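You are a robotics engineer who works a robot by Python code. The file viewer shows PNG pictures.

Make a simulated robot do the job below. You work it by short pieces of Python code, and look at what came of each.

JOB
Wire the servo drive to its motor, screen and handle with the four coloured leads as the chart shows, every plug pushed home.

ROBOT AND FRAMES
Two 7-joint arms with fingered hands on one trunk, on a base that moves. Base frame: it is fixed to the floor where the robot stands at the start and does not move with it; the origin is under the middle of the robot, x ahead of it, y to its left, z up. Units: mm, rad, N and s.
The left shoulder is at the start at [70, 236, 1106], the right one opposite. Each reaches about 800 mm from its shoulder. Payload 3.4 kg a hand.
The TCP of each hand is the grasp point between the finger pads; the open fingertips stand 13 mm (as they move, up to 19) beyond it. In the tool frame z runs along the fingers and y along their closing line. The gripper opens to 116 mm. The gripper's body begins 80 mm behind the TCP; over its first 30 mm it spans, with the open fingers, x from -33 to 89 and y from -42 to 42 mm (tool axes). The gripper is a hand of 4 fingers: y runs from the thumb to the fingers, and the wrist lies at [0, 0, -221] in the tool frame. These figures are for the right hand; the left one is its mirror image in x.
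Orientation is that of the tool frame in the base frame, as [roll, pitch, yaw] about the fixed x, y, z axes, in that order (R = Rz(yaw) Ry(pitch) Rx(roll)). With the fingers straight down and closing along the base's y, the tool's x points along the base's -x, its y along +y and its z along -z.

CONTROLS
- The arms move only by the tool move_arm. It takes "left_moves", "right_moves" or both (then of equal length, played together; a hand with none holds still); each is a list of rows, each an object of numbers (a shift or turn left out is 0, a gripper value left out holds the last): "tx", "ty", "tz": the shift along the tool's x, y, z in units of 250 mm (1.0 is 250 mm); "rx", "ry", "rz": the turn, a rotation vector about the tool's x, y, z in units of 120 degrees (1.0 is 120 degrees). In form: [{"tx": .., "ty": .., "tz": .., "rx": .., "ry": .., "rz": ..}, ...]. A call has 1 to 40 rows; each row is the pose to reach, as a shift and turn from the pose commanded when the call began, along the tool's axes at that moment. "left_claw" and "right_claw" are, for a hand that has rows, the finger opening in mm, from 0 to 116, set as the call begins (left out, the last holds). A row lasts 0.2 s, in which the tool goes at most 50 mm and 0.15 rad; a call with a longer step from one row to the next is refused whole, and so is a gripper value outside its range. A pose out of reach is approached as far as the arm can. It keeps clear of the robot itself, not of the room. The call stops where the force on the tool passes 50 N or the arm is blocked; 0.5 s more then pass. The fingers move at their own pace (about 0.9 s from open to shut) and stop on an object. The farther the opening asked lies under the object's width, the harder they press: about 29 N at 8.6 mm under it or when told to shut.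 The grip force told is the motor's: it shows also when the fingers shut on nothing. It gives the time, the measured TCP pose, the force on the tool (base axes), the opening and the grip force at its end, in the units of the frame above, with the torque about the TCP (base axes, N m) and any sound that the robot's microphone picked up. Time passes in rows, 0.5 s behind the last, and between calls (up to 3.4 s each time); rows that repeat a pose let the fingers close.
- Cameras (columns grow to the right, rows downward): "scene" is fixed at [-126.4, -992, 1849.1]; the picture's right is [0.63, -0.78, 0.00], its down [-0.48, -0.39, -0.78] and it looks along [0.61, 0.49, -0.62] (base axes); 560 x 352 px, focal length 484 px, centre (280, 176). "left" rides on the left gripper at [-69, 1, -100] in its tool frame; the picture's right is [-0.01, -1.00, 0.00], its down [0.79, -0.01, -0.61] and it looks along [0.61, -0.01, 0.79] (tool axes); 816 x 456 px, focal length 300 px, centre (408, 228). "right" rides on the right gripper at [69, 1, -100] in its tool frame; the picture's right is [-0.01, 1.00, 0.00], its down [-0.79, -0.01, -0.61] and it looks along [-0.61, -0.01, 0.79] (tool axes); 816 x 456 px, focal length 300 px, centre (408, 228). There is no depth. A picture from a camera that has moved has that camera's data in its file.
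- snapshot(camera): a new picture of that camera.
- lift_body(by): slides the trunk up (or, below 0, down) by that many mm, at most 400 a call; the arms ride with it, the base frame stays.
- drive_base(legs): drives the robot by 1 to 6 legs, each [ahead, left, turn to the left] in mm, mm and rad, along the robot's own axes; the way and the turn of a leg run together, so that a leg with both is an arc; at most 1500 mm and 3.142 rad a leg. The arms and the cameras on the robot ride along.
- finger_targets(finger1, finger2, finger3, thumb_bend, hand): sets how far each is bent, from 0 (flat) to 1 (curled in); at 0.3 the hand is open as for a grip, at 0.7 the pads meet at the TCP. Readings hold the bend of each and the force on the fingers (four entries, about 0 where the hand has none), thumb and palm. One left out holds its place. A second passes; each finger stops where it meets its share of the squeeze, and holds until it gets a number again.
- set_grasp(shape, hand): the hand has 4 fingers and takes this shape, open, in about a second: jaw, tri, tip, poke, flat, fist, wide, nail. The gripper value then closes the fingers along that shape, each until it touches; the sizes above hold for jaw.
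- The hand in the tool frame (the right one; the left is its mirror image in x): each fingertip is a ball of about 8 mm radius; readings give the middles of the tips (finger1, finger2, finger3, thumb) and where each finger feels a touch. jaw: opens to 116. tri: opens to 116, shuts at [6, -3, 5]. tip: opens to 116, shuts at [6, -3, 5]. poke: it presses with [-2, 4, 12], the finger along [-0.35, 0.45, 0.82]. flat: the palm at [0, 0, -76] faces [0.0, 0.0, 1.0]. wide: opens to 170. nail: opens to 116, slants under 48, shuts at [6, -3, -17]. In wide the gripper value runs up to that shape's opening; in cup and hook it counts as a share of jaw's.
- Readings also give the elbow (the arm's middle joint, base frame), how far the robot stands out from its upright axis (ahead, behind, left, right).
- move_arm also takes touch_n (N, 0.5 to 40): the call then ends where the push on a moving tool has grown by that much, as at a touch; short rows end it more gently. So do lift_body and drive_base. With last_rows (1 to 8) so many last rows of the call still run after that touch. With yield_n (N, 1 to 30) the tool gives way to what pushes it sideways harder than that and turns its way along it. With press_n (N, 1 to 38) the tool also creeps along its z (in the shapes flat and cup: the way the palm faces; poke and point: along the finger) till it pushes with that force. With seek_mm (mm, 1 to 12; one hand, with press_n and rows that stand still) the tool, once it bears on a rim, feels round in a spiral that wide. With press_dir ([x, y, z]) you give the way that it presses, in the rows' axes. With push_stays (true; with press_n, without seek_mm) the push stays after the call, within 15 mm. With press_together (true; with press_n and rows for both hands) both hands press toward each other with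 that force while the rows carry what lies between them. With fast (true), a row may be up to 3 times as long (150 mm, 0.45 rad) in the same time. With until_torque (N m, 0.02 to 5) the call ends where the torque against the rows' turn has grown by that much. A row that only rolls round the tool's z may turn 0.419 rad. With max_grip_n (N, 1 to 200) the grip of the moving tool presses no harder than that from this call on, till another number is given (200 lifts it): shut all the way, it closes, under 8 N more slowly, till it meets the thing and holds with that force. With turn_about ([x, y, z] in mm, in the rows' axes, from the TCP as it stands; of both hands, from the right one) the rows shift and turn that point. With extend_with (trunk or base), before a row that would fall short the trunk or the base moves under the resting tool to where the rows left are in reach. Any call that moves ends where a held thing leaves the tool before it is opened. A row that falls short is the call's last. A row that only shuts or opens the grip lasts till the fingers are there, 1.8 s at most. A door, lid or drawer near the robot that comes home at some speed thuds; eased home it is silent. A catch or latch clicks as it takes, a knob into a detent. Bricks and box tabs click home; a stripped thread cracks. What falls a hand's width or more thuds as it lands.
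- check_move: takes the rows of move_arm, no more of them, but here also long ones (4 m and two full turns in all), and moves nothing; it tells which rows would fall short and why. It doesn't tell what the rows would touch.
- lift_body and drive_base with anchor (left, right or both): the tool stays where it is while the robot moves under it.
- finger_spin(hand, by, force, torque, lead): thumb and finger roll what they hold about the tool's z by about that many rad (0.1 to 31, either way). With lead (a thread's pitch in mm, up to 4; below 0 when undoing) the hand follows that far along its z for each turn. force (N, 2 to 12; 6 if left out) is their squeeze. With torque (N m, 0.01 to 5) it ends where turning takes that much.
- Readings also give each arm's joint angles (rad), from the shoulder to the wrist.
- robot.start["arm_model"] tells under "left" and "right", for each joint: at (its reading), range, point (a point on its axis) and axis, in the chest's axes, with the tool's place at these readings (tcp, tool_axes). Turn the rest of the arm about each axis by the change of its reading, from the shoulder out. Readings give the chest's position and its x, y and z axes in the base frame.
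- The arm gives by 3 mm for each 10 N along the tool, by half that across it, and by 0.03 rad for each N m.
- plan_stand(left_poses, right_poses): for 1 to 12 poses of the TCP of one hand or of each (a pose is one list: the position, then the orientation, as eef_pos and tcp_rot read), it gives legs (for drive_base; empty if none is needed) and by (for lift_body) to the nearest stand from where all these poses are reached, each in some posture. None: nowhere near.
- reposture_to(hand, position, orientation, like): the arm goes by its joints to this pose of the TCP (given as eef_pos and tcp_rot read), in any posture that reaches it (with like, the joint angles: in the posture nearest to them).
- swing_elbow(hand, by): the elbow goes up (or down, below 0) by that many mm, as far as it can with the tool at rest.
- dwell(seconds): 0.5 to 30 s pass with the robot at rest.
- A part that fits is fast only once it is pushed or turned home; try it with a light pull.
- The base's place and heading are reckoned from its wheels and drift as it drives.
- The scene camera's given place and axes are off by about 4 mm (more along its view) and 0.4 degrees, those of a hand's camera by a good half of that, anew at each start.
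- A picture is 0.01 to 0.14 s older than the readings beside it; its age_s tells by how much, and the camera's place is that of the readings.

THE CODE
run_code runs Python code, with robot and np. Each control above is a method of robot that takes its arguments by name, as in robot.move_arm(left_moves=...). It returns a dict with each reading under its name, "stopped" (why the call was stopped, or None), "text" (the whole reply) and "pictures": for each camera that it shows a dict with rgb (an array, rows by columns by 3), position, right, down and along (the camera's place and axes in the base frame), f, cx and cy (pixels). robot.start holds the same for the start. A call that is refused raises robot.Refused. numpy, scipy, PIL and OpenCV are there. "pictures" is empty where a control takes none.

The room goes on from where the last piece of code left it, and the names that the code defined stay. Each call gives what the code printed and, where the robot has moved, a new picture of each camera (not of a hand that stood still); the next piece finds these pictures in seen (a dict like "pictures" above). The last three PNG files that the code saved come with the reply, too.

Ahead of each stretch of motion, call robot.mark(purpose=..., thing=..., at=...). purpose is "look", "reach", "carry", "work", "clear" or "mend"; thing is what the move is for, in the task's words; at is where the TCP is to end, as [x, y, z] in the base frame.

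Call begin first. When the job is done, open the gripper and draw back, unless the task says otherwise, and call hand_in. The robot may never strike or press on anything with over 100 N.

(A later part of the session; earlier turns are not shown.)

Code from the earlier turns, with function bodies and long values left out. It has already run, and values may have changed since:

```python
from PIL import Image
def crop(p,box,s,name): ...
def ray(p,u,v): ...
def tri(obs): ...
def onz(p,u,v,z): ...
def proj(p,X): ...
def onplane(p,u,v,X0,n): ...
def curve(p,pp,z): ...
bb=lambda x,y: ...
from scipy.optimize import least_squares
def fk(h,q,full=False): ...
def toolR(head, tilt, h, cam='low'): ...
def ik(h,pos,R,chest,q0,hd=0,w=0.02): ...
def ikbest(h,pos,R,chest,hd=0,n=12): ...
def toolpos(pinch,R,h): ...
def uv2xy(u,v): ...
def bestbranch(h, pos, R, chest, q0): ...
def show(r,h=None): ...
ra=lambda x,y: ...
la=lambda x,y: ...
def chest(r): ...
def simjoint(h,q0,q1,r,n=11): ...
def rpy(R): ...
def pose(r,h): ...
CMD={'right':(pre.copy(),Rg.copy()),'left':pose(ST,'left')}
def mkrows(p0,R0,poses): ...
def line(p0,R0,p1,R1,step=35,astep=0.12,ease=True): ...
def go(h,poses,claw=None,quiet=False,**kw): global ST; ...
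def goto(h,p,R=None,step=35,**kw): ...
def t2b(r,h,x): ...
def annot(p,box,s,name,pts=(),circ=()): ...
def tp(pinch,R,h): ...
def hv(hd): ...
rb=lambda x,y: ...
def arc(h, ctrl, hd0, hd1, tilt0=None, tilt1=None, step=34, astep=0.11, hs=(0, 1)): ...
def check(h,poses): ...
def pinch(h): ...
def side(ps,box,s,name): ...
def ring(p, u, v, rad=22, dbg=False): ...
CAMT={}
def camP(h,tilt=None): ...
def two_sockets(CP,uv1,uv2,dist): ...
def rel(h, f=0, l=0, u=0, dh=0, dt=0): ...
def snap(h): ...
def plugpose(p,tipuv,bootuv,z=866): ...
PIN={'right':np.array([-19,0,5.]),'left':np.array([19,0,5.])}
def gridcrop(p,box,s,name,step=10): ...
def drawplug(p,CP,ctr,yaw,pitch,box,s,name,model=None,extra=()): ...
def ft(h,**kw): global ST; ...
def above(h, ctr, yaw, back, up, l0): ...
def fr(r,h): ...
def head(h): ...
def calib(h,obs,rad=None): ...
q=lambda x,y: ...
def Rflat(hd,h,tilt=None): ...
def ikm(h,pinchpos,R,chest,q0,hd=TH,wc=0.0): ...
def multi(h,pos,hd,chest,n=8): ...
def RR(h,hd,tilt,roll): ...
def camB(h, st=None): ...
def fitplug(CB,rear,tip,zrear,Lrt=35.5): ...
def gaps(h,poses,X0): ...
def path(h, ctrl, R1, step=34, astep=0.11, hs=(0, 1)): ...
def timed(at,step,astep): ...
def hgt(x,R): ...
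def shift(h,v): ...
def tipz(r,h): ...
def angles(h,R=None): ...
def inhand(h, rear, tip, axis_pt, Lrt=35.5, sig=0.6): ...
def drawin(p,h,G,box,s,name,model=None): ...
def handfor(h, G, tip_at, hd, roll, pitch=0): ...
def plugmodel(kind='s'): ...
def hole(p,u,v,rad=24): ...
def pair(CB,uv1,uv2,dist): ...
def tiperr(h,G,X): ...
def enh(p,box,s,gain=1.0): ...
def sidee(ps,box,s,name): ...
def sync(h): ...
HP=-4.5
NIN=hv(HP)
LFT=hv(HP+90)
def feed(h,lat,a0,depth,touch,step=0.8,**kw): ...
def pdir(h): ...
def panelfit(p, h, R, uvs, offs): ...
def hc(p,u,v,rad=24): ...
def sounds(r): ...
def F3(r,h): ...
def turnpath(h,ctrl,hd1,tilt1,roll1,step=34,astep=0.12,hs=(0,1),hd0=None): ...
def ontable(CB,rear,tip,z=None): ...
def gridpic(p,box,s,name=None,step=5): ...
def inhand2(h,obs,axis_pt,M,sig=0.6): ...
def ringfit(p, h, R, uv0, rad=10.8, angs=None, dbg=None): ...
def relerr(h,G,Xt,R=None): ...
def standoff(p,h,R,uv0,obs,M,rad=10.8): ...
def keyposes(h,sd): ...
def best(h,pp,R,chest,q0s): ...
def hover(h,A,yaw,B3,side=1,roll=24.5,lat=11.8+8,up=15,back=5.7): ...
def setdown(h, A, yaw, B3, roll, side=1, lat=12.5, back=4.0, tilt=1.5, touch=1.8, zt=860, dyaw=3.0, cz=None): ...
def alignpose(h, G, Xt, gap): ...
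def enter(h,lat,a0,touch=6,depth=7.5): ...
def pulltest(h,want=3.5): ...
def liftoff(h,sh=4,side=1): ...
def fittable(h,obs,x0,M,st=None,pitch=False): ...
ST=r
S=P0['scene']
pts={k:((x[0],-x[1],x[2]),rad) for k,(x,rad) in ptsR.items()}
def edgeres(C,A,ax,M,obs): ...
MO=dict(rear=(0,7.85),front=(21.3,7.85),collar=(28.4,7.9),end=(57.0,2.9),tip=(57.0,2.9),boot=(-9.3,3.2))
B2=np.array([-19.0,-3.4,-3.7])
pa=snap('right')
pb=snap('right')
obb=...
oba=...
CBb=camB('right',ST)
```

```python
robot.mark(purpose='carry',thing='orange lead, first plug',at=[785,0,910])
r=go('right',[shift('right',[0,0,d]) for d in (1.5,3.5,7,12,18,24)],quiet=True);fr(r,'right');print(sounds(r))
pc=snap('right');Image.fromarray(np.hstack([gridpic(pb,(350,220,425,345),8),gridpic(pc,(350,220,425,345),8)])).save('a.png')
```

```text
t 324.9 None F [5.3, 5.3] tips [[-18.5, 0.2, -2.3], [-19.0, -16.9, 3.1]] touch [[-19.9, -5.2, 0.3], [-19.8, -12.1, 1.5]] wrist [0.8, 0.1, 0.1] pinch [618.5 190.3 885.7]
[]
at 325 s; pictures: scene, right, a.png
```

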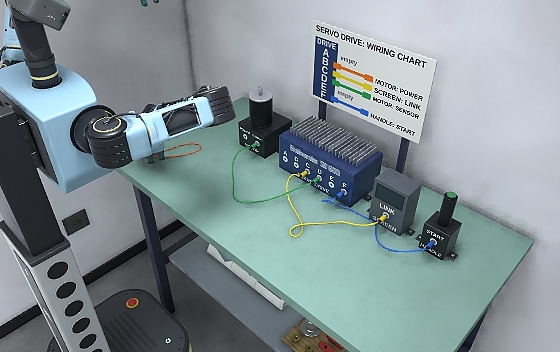

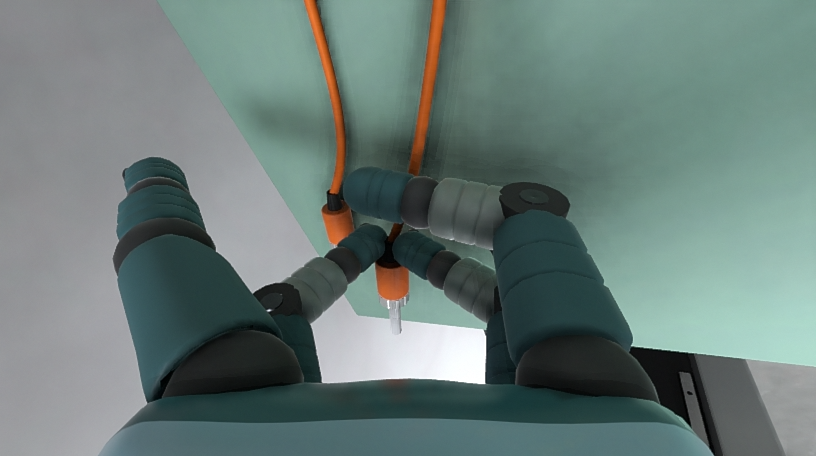

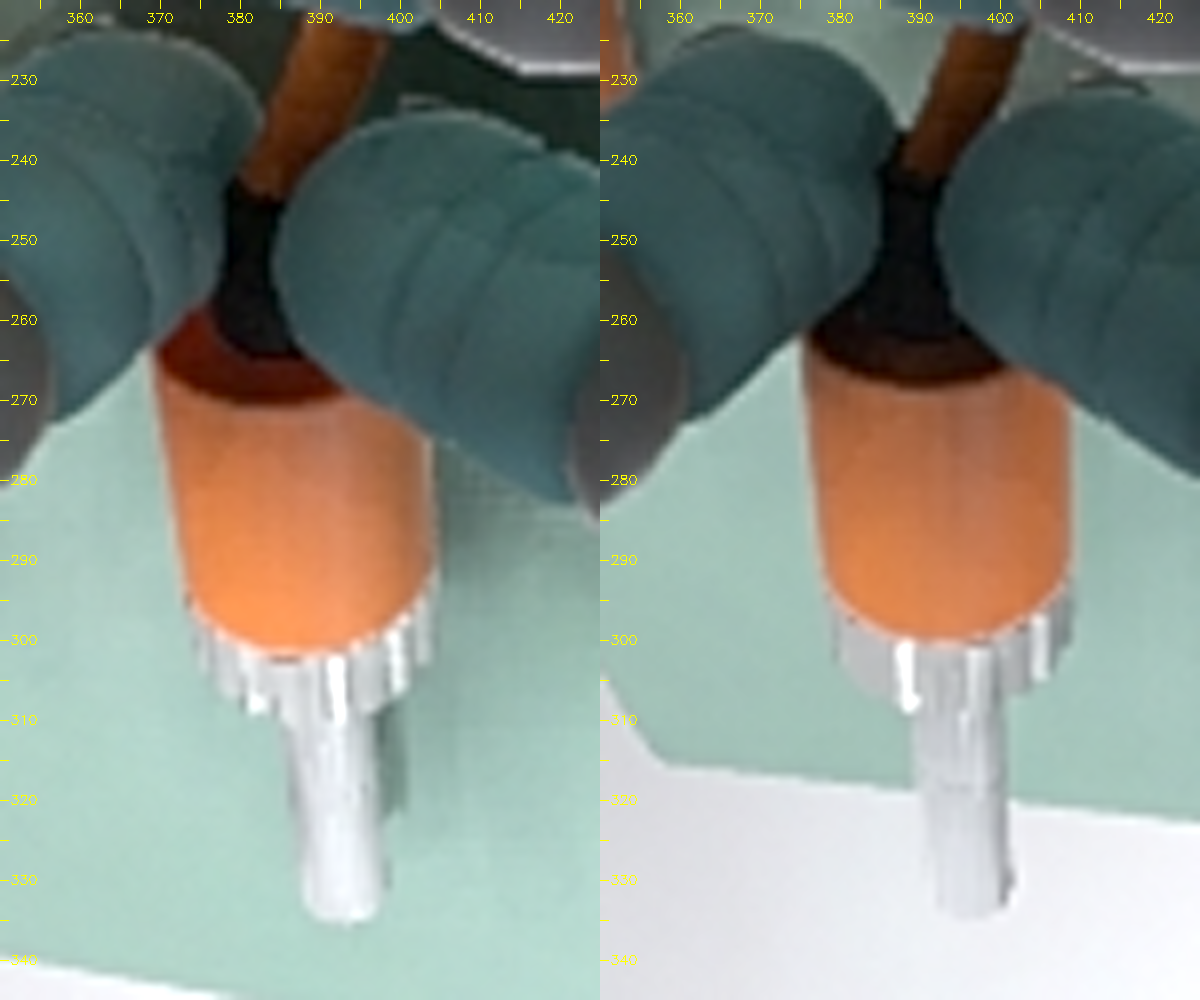

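```python
ob=dict(rear=[(375.7,263),(381,267),(389,268.7),(398,267.3)],front=[(378.5,293.5),(383,298),(392,300.7),(400,299.5),(407,294.5)],side=[(375.2,266),(376.5,280),(377.7,291),(409,272),(409.2,288)],pinside=[(389.3,312),(391.3,328),(401,312),(401.6,328)],end=[(396.3,334.7),(392.3,332.7),(400.7,333)])
G=inhand2('right',ob,(-19.1,-8.5,0.2),MO);PIN['right']=G['pin'].copy()
op=np.array([onz(S,u,v,862.7) for u,v in [(155,159),(172,157.5),(185,154),(197,149.5),(201,146),(197,143.5),(188,144.3),(172,148),(155,152.5),(146,153.5)]]);print(op[:,:2].round().tolist(),np.linalg.norm(np.diff(op,axis=0),axis=1).sum())
XP=np.array([879.5,-75.5,909.8])+LFT*60.3
p1,R1=handfor('right',G,XP-NIN*20,HP,0)
a1=angles('right',R1);print(a1,p1,angles('right'))
pe=p1+R1@PIN['right'];ps=pinch('right')
poses=turnpath('right',[ps+[15,-40,70],np.array([670,40,945]),pe-NIN*75+[0,0,12],pe],a1[0],a1[1],a1[2],hs=(0.08,0.85),step=25,astep=0.12)
c=check('right',poses+[(poses[-1][0]+NIN*62,poses[-1][1])]);print(gaps('right',poses,XP),[round((XP-p-R@G['tip'])@NIN) for p,R in poses])
print([round(min((p+R@np.array(x))[2]-rad-860 for x,rad in pts.values())) for p,R in poses])
```

```text
shoulder ahead 5.2 dy 0.6 dz -0.3 pinch [-19.1  -8.3  -0.2] tip [-81.3  -7.6  -0.5] max res 0.29
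[[649.0, 188.0], [691.0, 149.0], [734.0, 129.0], [779.0, 117.0], [803.0, 121.0], [805.0, 144.0], [781.0, 166.0], [729.0, 193.0], [674.0, 218.0], [650.0, 238.0]] 380.95415168119706
(np.float64(-5.141441747645516), np.float64(-0.29658100982925717), np.float64(-0.0016601733551013943)) [784.0463314    1.00843044 909.74063481] (np.float64(151.37302266466992), np.float64(0.8876602583948701), np.float64(-25.356029934715274))
32 every row is in reach
right fingertips at the last pose, as now bent (base frame): [[826.0, -17.0, 923.0], [865.0, -6.0, 909.0], [864.0, -24.0, 904.0], [820.0, -92.0, 915.0]]
[207, 203, 197, 191, 185, 179, 173, 167, 162, 157, 153, 149, 147, 145, 144, 143, 143, 144, 144, 139, 134, 130, 126, 123, 120, 117, 109, 101, 86, 71, 58] [335, 331, 327, 322, 315, 308, 300, 291, 281, 270, 259, 246, 233, 220, 206, 192, 178, 165, 151, 139, 127, 115, 104, 94, 85, 77, 70, 63, 48, 33, 20]
[35, 44, 49, 53, 57, 60, 64, 66, 69, 71, 72, 73, 74, 73, 72, 71, 69, 67, 65, 63, 61, 58, 56, 53, 51, 49, 47, 45, 42, 39, 37]
at 325 s; pictures: scene
```

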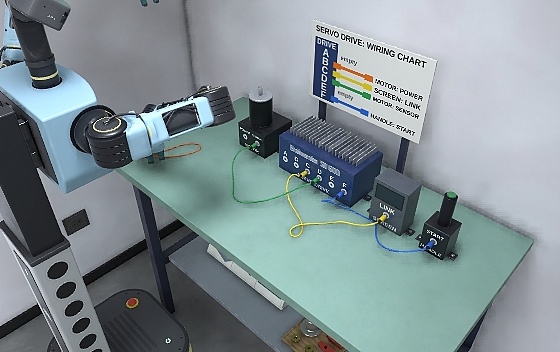

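```python
robot.mark(purpose='carry',thing='orange lead, first plug',at=list(poses[-1][0].round(1)))
r=go('right',poses,quiet=True);fr(r,'right');print(sounds(r))
pc=snap('right');gridpic(pc,(355,220,440,380),7,'a.png')
pl=snap('left');Image.fromarray(pl['rgb']).save('l.png')
```

```text
t 331.8 None F [5.1, 5.0] tips [[-18.5, 0.2, -2.3], [-19.0, -16.9, 3.1]] touch [[-19.4, -4.6, 0.6], [-18.3, -10.8, 0.4]] wrist [-1.0, 0.7, 0.6] pinch [802.2 -12.6 907.1]
[]
at 332 s; pictures: scene, right, a.png, l.png
```

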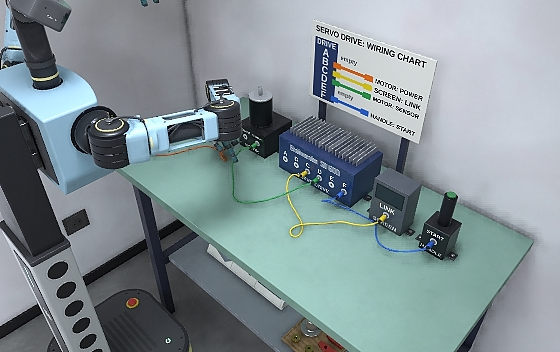

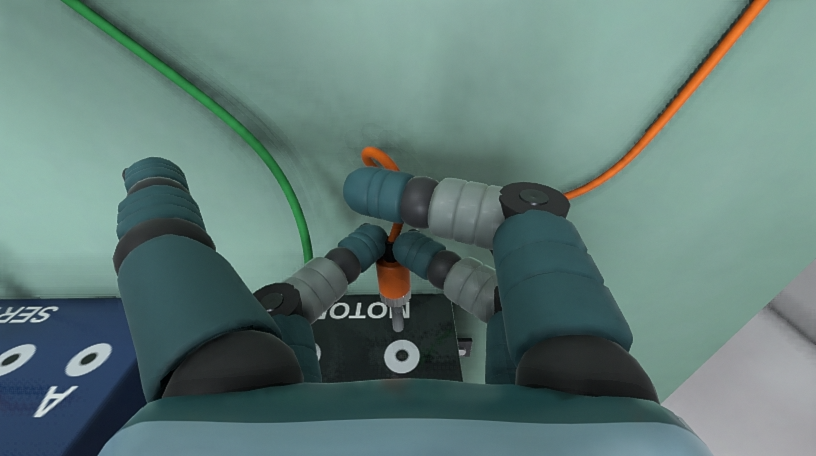

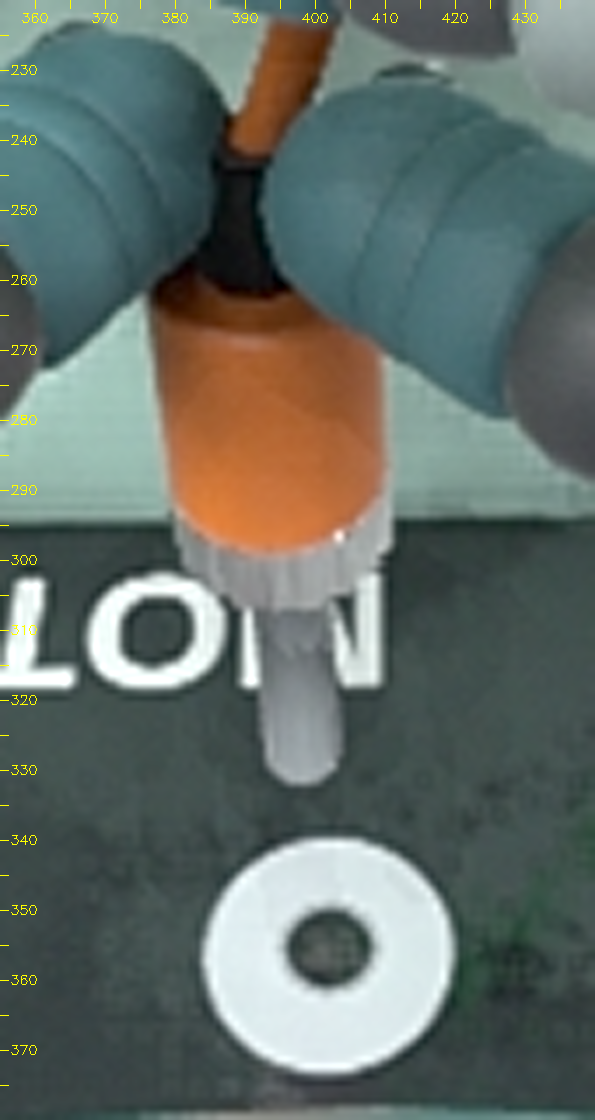

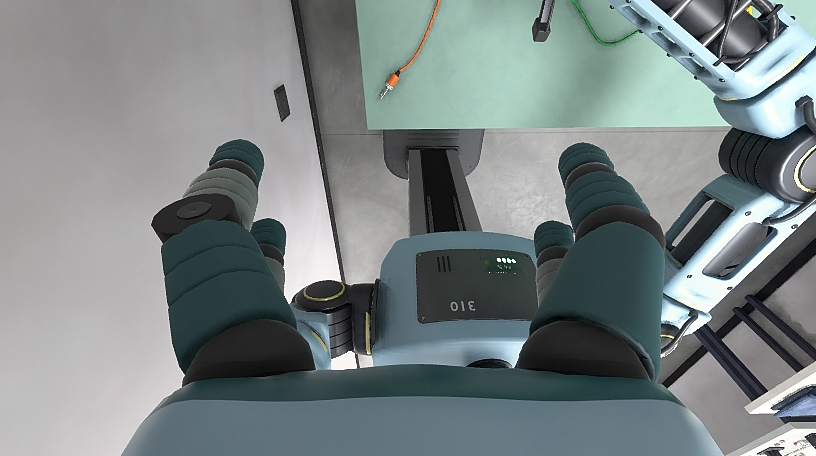

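```python
ob=dict(rear=[(376.7,262.5),(381,266),(389,267.7),(398,266.5)],front=[(380,292),(384.5,296.7),(393,299),(400,298),(407.5,293.5)],collar=[(381.5,301),(386,305),(404,305),(409.5,300.5)],side=[(376.3,266),(378,280),(379.2,290),(409.8,272),(410.7,288)],pinside=[(392.3,322),(392.7,327),(403.8,322),(403.8,326)],end=[(398,332.3),(394,330.3),(402.3,330.3)])
G=inhand2('right',ob,(-19.1,-8.2,0.2),MO);PIN['right']=G['pin'].copy()
Rm=pose(ST,'right')[1]
Xt=ringfit(pc,'right',Rm,(402,355.7),angs=np.arange(0,360,8),rad=10.76);d=relerr('right',G,Xt,Rm);print(t2b(ST,'right',Xt))
p1,R1=alignpose('right',G,Xt,4.0);print(angles('right',R1))
r=goto('right',p1,R1,step=6,quiet=True);fr(r,'right')
pd=snap('right');gridpic(pd,(360,245,430,365),9,'a.png')
Rm=pose(ST,'right')[1]
uv=proj(CAMT['right'],G['tip']+G['ax']*4);print(uv)
Xt=ringfit(pd,'right',Rm,uv,rad=10.76);Xt=ringfit(pd,'right',Rm,proj(CAMT['right'],Xt),rad=10.76,angs=np.arange(-50,231,8));d=relerr('right',G,Xt,Rm);print(t2b(ST,'right',Xt))
```

```text
shoulder ahead 4.7 dy 1.3 dz 0.8 pinch [-19.1  -8.    0.1] tip [-80.7  -6.5   1. ] max res 0.38
ring n 44 rms 0.06 centre px [401.9 355.7] tool [-101.7   -4.9   -4.2]
hole - tipball: ahead 21.0 left 1.4 up 5.0  plug heading -3.8 pitch -1.4
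[884.77108905 -16.60534421 910.30260869]
(np.float64(-5.885878320194647), np.float64(1.1054009785693586), np.float64(0.02314710417626938))
t 333.0 None F [5.2, 5.1] tips [[-18.5, 0.2, -2.3], [-19.0, -16.9, 3.1]] touch [[-20.5, -4.4, 0.2], [-19.2, -11.5, 1.3]] wrist [-0.3, 0.1, 0.1] pinch [821.1  -9.2 912.6]
[398.80648508 331.58470382]
ring n 28 rms 0.04 centre px [397.8 329.3] tool [-84.5  -7.1   2.4]
ring n 36 rms 0.04 centre px [397.8 329.3] tool [-84.2  -7.1   2.2]
hole - tipball: ahead 3.5 left -0.6 up -1.2  plug heading -4.6 pitch 0.1
[885.95666754 -15.02466199 911.48989997]
at 333 s; pictures: scene, right, a.png
```

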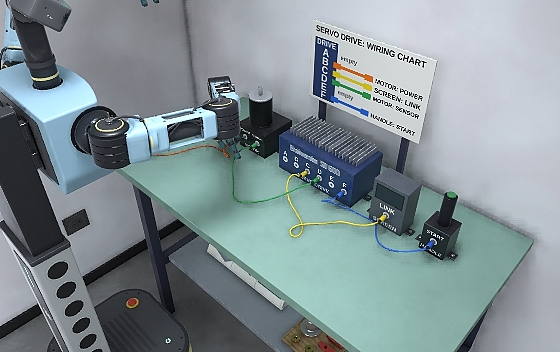

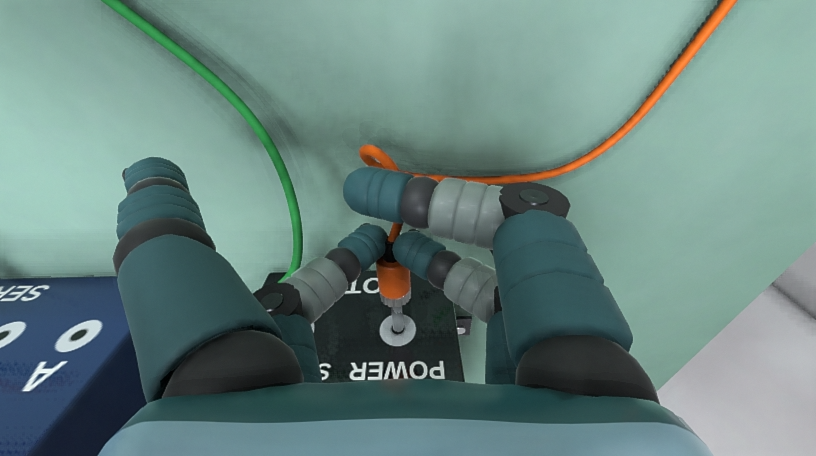

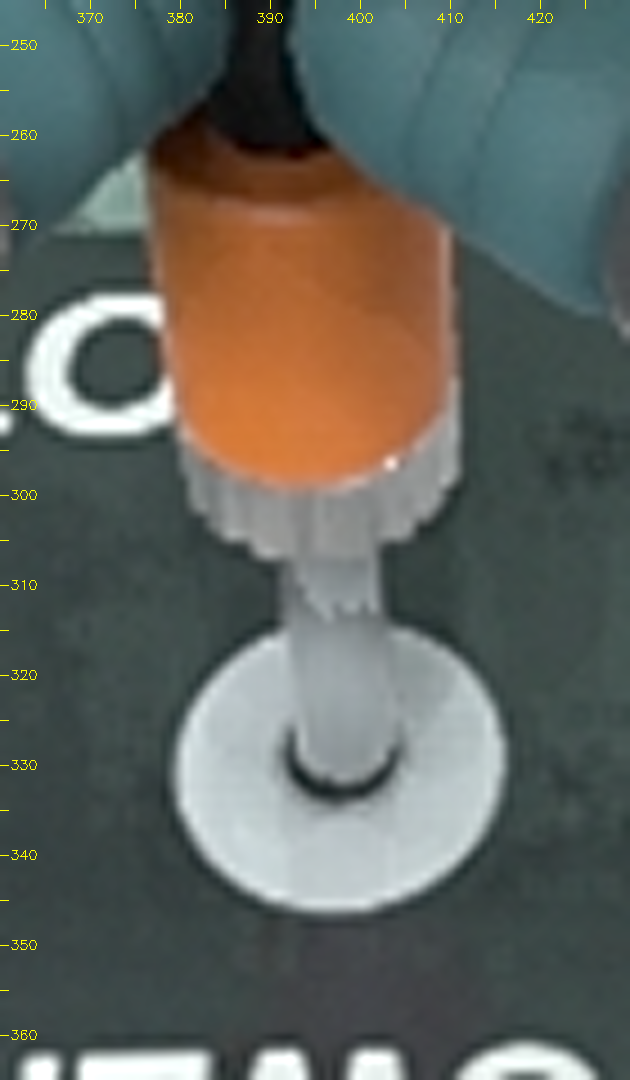

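```python
robot.mark(purpose='work',thing='orange plug into MOTOR POWER',at=list((CMD['right'][0]+NIN*32).round(1)))
r=enter('right',LFT*(-0.5)+[0,0,-0.9],3.5,touch=3.0,depth=10)
pe_=snap('right');Image.fromarray(np.hstack([gridpic(pd,(360,245,430,365),8),gridpic(pe_,(360,245,430,365),8)])).save('a.png')
```

```text
t 336.3 None F [5.3, 5.3] tips [[-18.5, 0.2, -2.3], [-19.0, -16.9, 3.1]] touch [[-20.1, -5.2, -0.5], [-18.7, -12.5, 1.0]] wrist [-2.7, 0.3, 0.2] pinch [832.1 -11.2 908.6]
advance 11.1 [-2.7  0.1  0.2] []
at 336 s; pictures: scene, right, a.png
```

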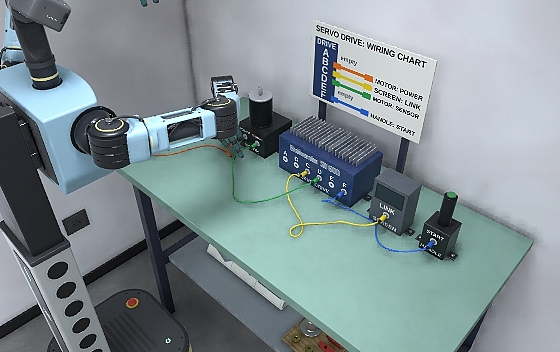

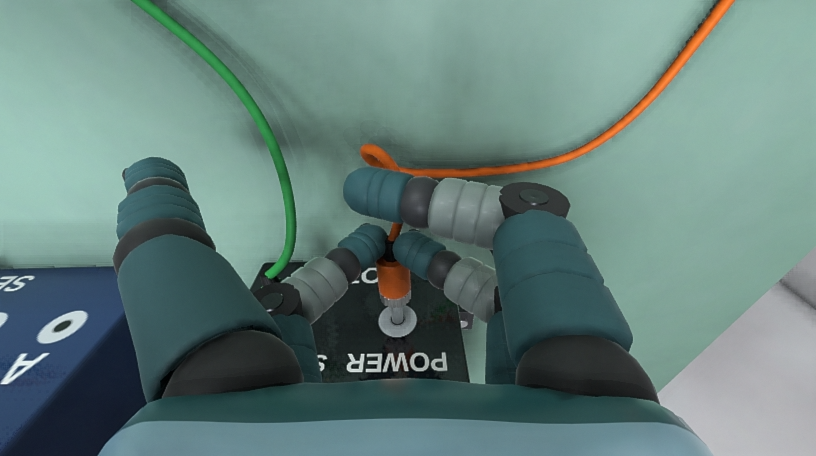

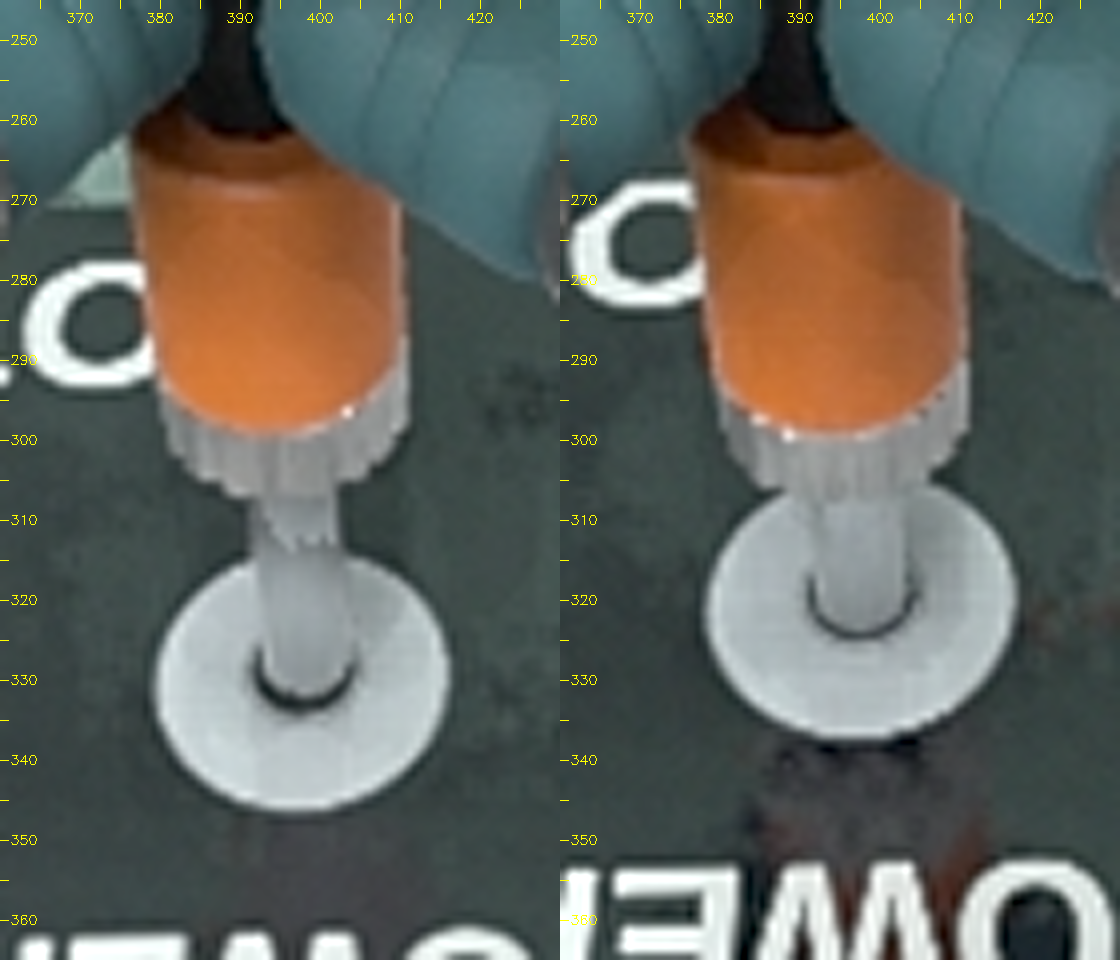

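```python
Rm=pose(ST,'right')[1]
Xt=ringfit(pe_,'right',Rm,(397.7,320),rad=10.76);v=Rm@(Xt-G['pin']);print('hole - pinch',v@NIN,v@LFT,v[2],angles('right',Rm))
lat=LFT*np.clip(v@LFT,-1,1)+np.array([0,0,np.clip(v[2],-1,1)])
rem=v@NIN-4.7-28.4;print('remaining',rem)
pn0=t2b(ST,'right',PIN['right'])
fs=list(np.arange(2,rem-3,2.0));fs+=list(np.arange(fs[-1]+1,rem+13,1.0))
r=go('right',[shift('right',NIN*f+lat*min(1,(i+1)/2)) for i,f in enumerate(fs)],touch_n=16,quiet=True);fr(r,'right');print('advance',(t2b(r,'right',PIN['right'])-pn0)@NIN,len(fs),F3(r,'right'),sounds(r))
pg=snap('right');Image.fromarray(np.hstack([gridpic(pe_,(360,225,430,345),8),gridpic(pg,(360,225,430,345),8)])).save('a.png')
```

```text
ring n 28 rms 0.04 centre px [397.6 319.8] tool [-72.2  -6.7   0.2]
hole - pinch 53.144102596044576 -0.19977454686623874 0.8063125937450328 (np.float64(-6.0474881964166896), np.float64(0.9740315247380642), np.float64(0.14852664370181545))
remaining 20.044102596044574
t 341.0 stopped in row 21 (right hand): the force on the tool changed by as much as was asked; the commanded pose now lies on the row's line, as far along as the tool got F [9.0, 7.5] tips [[-18.5, 0.2, -2.3], [-19.0, -16.9, 3.1]] touch [[-21.8, -2.5, -1.7], [-20.0, -12.1, 2.1]] wrist [-10.2, -0.3, 0.4] pinch [851.7 -12.3 910.7]
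advance 19.69300402885488 25 [-10.1  -1.1   0.4] ['heard: snap', "stopped in row 21 (right hand): the force on the tool changed by as much as was asked; the commanded pose now lies on the row's line, as far along as the tool got"]
at 341 s; pictures: scene, right, a.png
```

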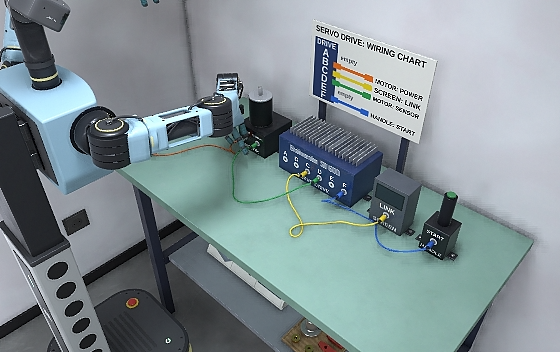

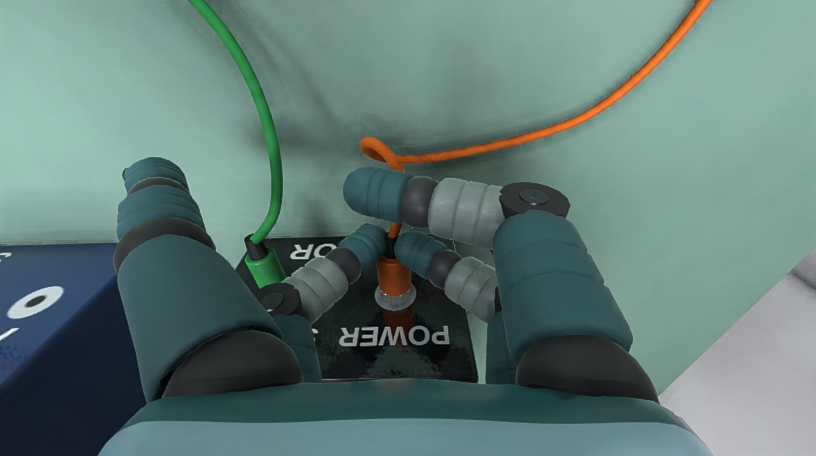

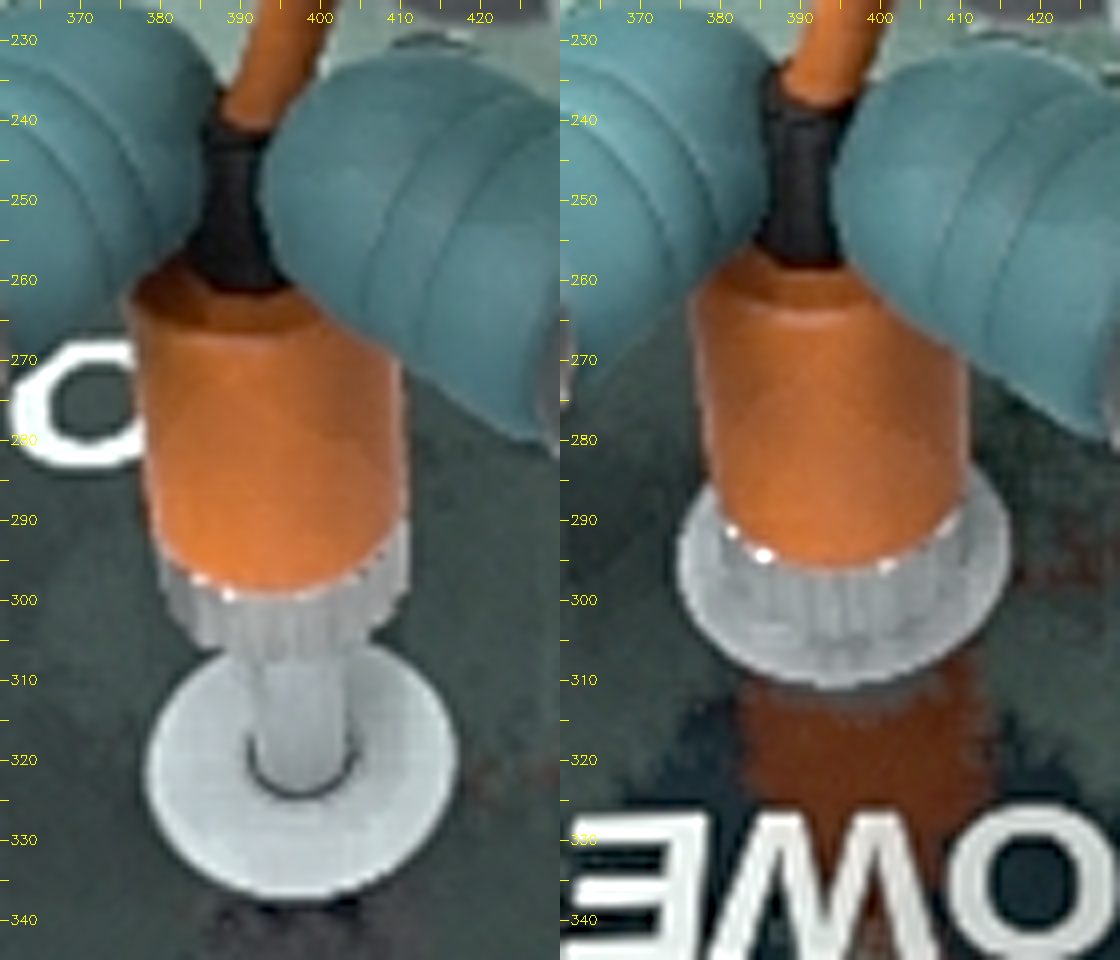

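```python
r=pulltest('right',want=3.5);ph=snap('right')
Image.fromarray(np.hstack([gridpic(pg,(360,225,430,345),8),gridpic(ph,(360,225,430,345),8)])).save('a.png')
pl=snap('left');gridpic(pl,(360,0,480,115),8,'b.png')
```

```text
t 342.2 None F [3.9, 4.8] tips [[-18.5, 0.2, -2.3], [-19.8, -16.1, 2.6]] touch [[-20.2, -3.0, 0.6], [-19.0, -10.7, 1.4]] wrist [4.0, -0.8, 0.3] pinch [851.1 -13.  911.6]
[ 4.1 -0.5  0.3] moved -0.5 []
at 343 s; pictures: scene, a.png, b.png
```

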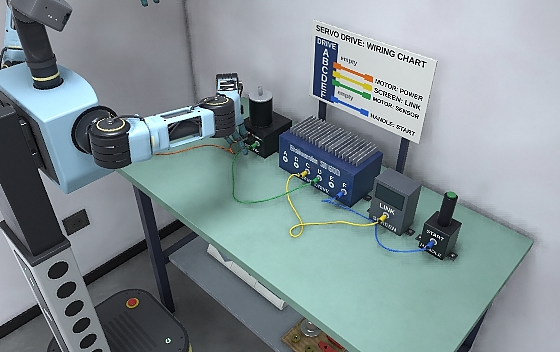

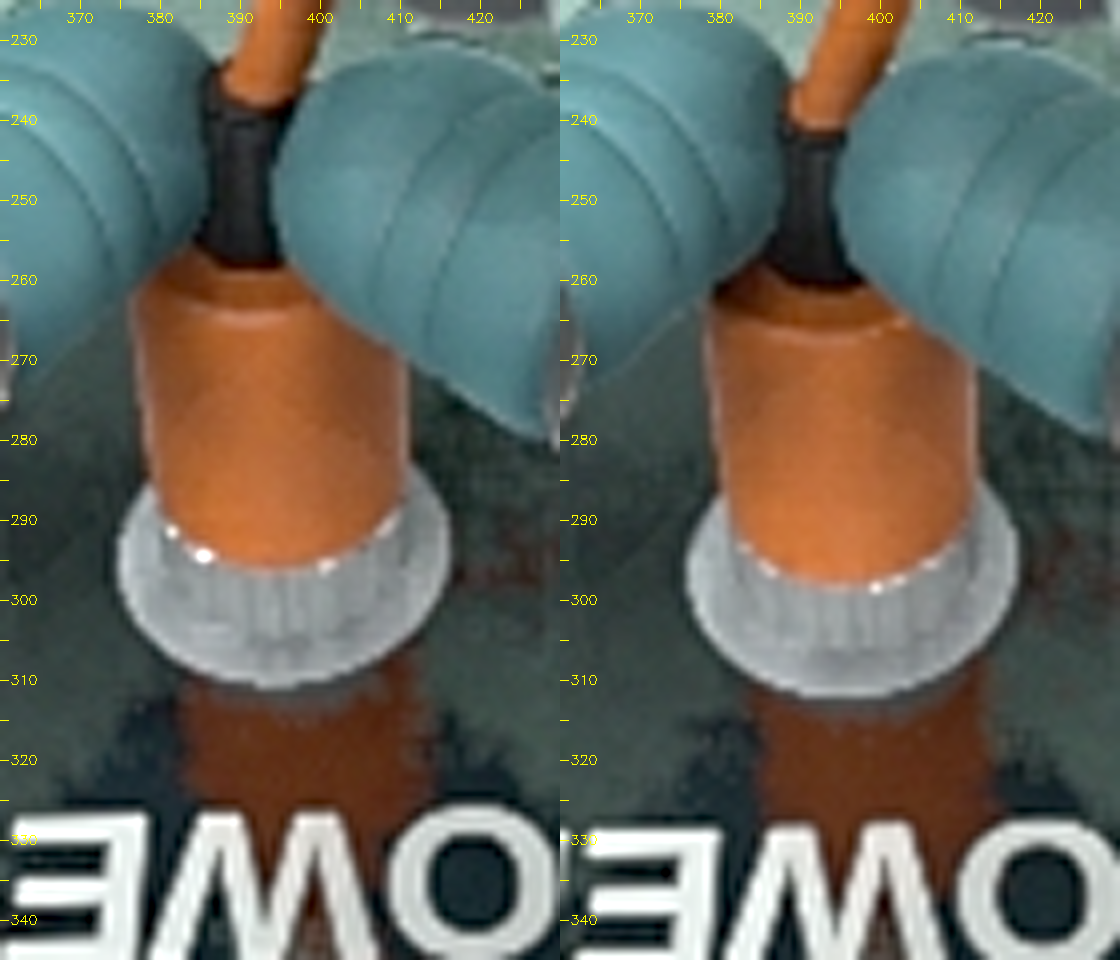

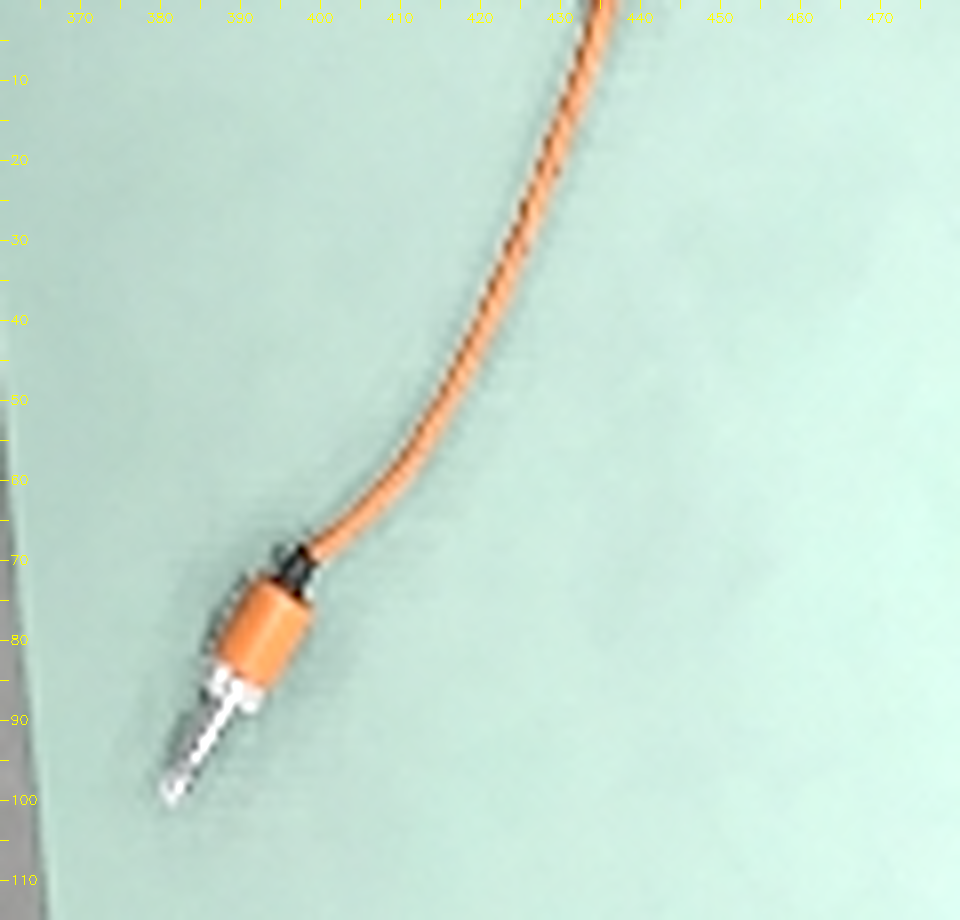

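```python
robot.mark(purpose='clear',thing='orange plug in MOTOR POWER',at=[828,0,950])
r=ft('right',finger3=0.5);sync('right')
PIN['right']=np.array([-19.3,-9.0,2.0])
pl=snap('left');gridpic(pl,(370,55,420,110),12,'b.png')
A,yw=ontable(pl,(395.0,73.3),(381.2,100),868);yw-=1.0
p1,R1=hover('right',A,yw-2,B2,side=-1,up=17,lat=23.5,back=4.5,roll=25.3);pe=p1+R1@PIN['right']
poses=liftoff('right',4,side=-1)
save=CMD['right'];CMD['right']=poses[-1];p_=pinch('right')
poses+=turnpath('right',[p_+[-45,0,55],np.array([725,70,980]),pe+[25,-20,105],pe],yw-2,1.5,-25.3,hs=(0.15,0.9),astep=0.135)
CMD['right']=save
c=check('right',poses);print(gaps('right',poses,XP))
print([round(min((p+R@np.array(x))[2]-rad-860 for x,rad in pts.values())) for p,R in poses])
```

```text
t 344.3 bend [0.85, 0.74, 0.51, 0.0] F [0.5, 0.0] tips [[-18.9, 1.7, -1.8], [-19.1, -36.2, 2.9]] touch [[-19.6, -5.1, -0.1], None] wrist [-1.3, 0.6, 0.6] None
rear [645.1 216.3 868. ] yaw 144.1 len 56.7
30 every row is in reach
right fingertips at the last pose, as now bent (base frame): [[665.0, 174.0, 899.0], [631.0, 192.0, 880.0], [654.0, 221.0, 893.0], [709.0, 229.0, 924.0]]
[14, 14, 14, 16, 29, 46, 54, 61, 65, 69, 73, 79, 85, 93, 96, 98, 100, 104, 108, 113, 119, 126, 133, 141, 149, 157, 165, 172, 180, 185]
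[39, 44, 53, 68, 81, 92, 96, 99, 102, 105, 107, 109, 111, 112, 112, 112, 111, 110, 108, 104, 100, 95, 89, 83, 76, 69, 62, 53, 35, 18]
at 345 s; pictures: scene, b.png
```

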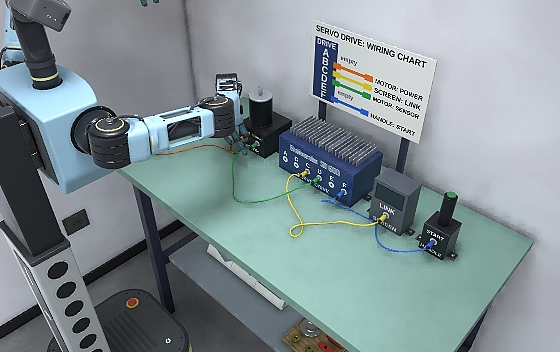

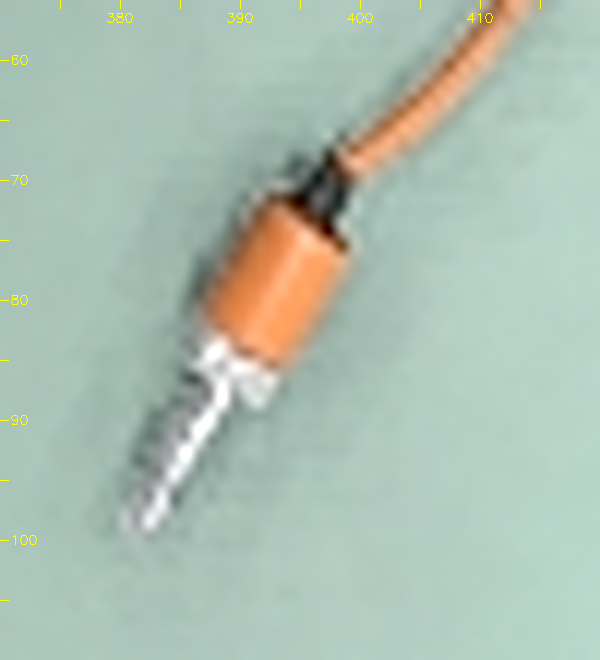

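```python
robot.mark(purpose='reach',thing='orange lead, second plug',at=list(p1.round(1)))
r=go('right',poses,quiet=True);fr(r,'right');print(sounds(r),r['right_bend'],tipz(r,'right'))
r=ft('right',finger2=0.78)
pa=snap('right');gridpic(pa,(320,190,430,320),8,'a.png')
```

```text
t 351.8 None F [0.0, 0.0] tips [[-19.5, 0.4, -1.6], [-19.2, -37.4, 5.2]] touch [0, 0] wrist [0.9, 0.4, 0.1] pinch [637.4 200.7 882.5]
[] [0.85, 0.74, 0.5, 0.0] [np.float64(21.7), np.float64(31.8)]
t 352.7 bend [0.85, 0.78, 0.5, 0.0] F [0.0, 0.1] tips [[-18.6, -4.4, -3.5], [-19.2, -37.4, 5.2]] touch [0, 0] wrist [-1.1, 0.2, -0.2] None
at 353 s; pictures: scene, right, a.png
```

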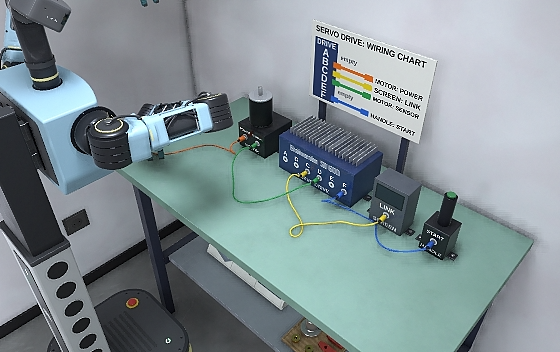

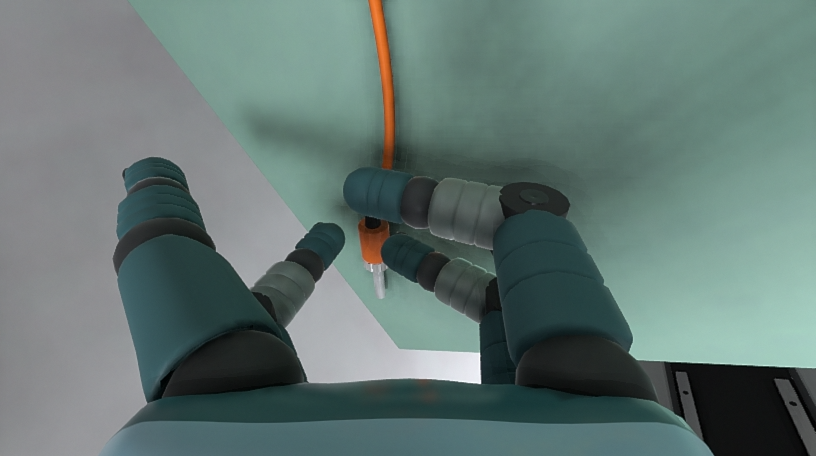

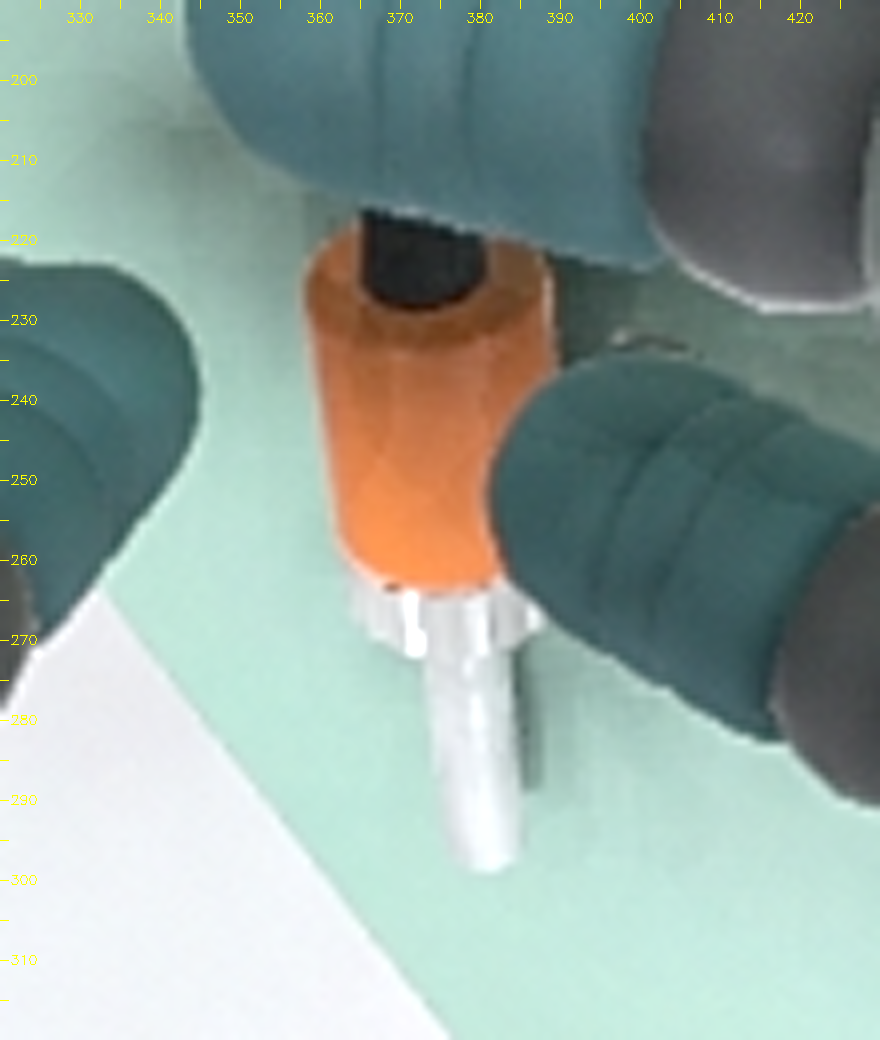

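```python
ob=dict(rear=[(358,226),(361,231),(366,233.2),(372,234),(380,232.7),(386.5,228.5),(361,220.5)],front=[(363,258.5),(366,262),(371,263.7),(376,264),(382,262.5)],side=[(358.7,233),(360.5,246),(362,256),(389.3,226),(389.7,235)],pinside=[(373.3,275),(375.5,292),(384,275),(385.3,292)],end=[(380.7,299),(377,297.3),(384.3,297)])
out=[]
for st in (None,ST):
    CBb=camB('right',st)
    s=least_squares(lambda x:edgeres(CBb,np.array([x[0],x[1],x[3]]),hv(x[2]),MO,ob),[645,216,143,867.9]);print(s.x.round(2),np.abs(s.fun).max().round(2))
    s=least_squares(lambda x:edgeres(CBb,np.array([x[0],x[1],867.9]),hv(x[2]),MO,ob),[645,216,143]);print(s.x.round(2),np.abs(s.fun).max().round(2));out.append(s.x)
x=0.6*out[0]+0.4*out[1];A=np.array([x[0],x[1],867.9]);yw=x[2];B2=np.array([-18.9,-4.4,-4.1])
r=setdown('right',A,yw,B2,25.3,side=-1,back=4.3,lat=13.0,touch=1.5,dyaw=2)
pa=snap('right');gridpic(pa,(330,205,430,335),8,'a.png')
```

```text
[646.21 216.56 141.04 868.11] 0.34
[646.12 216.84 141.07] 0.32
[645.14 216.29 141.34 868.24] 0.32
[644.99 216.75 141.39] 0.3
t 356.4 stopped in row 16 (right hand): the force on the tool changed by as much as was asked; the commanded pose now lies on the row's line, as far along as the tool got F [3.1, 0.0] tips [[-19.1, -5.3, -4.4], [-19.2, -37.4, 5.2]] touch [[-17.7, -2.1, 2.0], None] wrist [0.9, 1.4, 3.7] pinch [643.3 208.3 864.2]
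n 5 [0.0, 3.1, 0.0, 0.1, 0.0, 0.0] [np.float64(8.4), np.float64(13.4)]
at 356 s; pictures: scene, right, a.png
```

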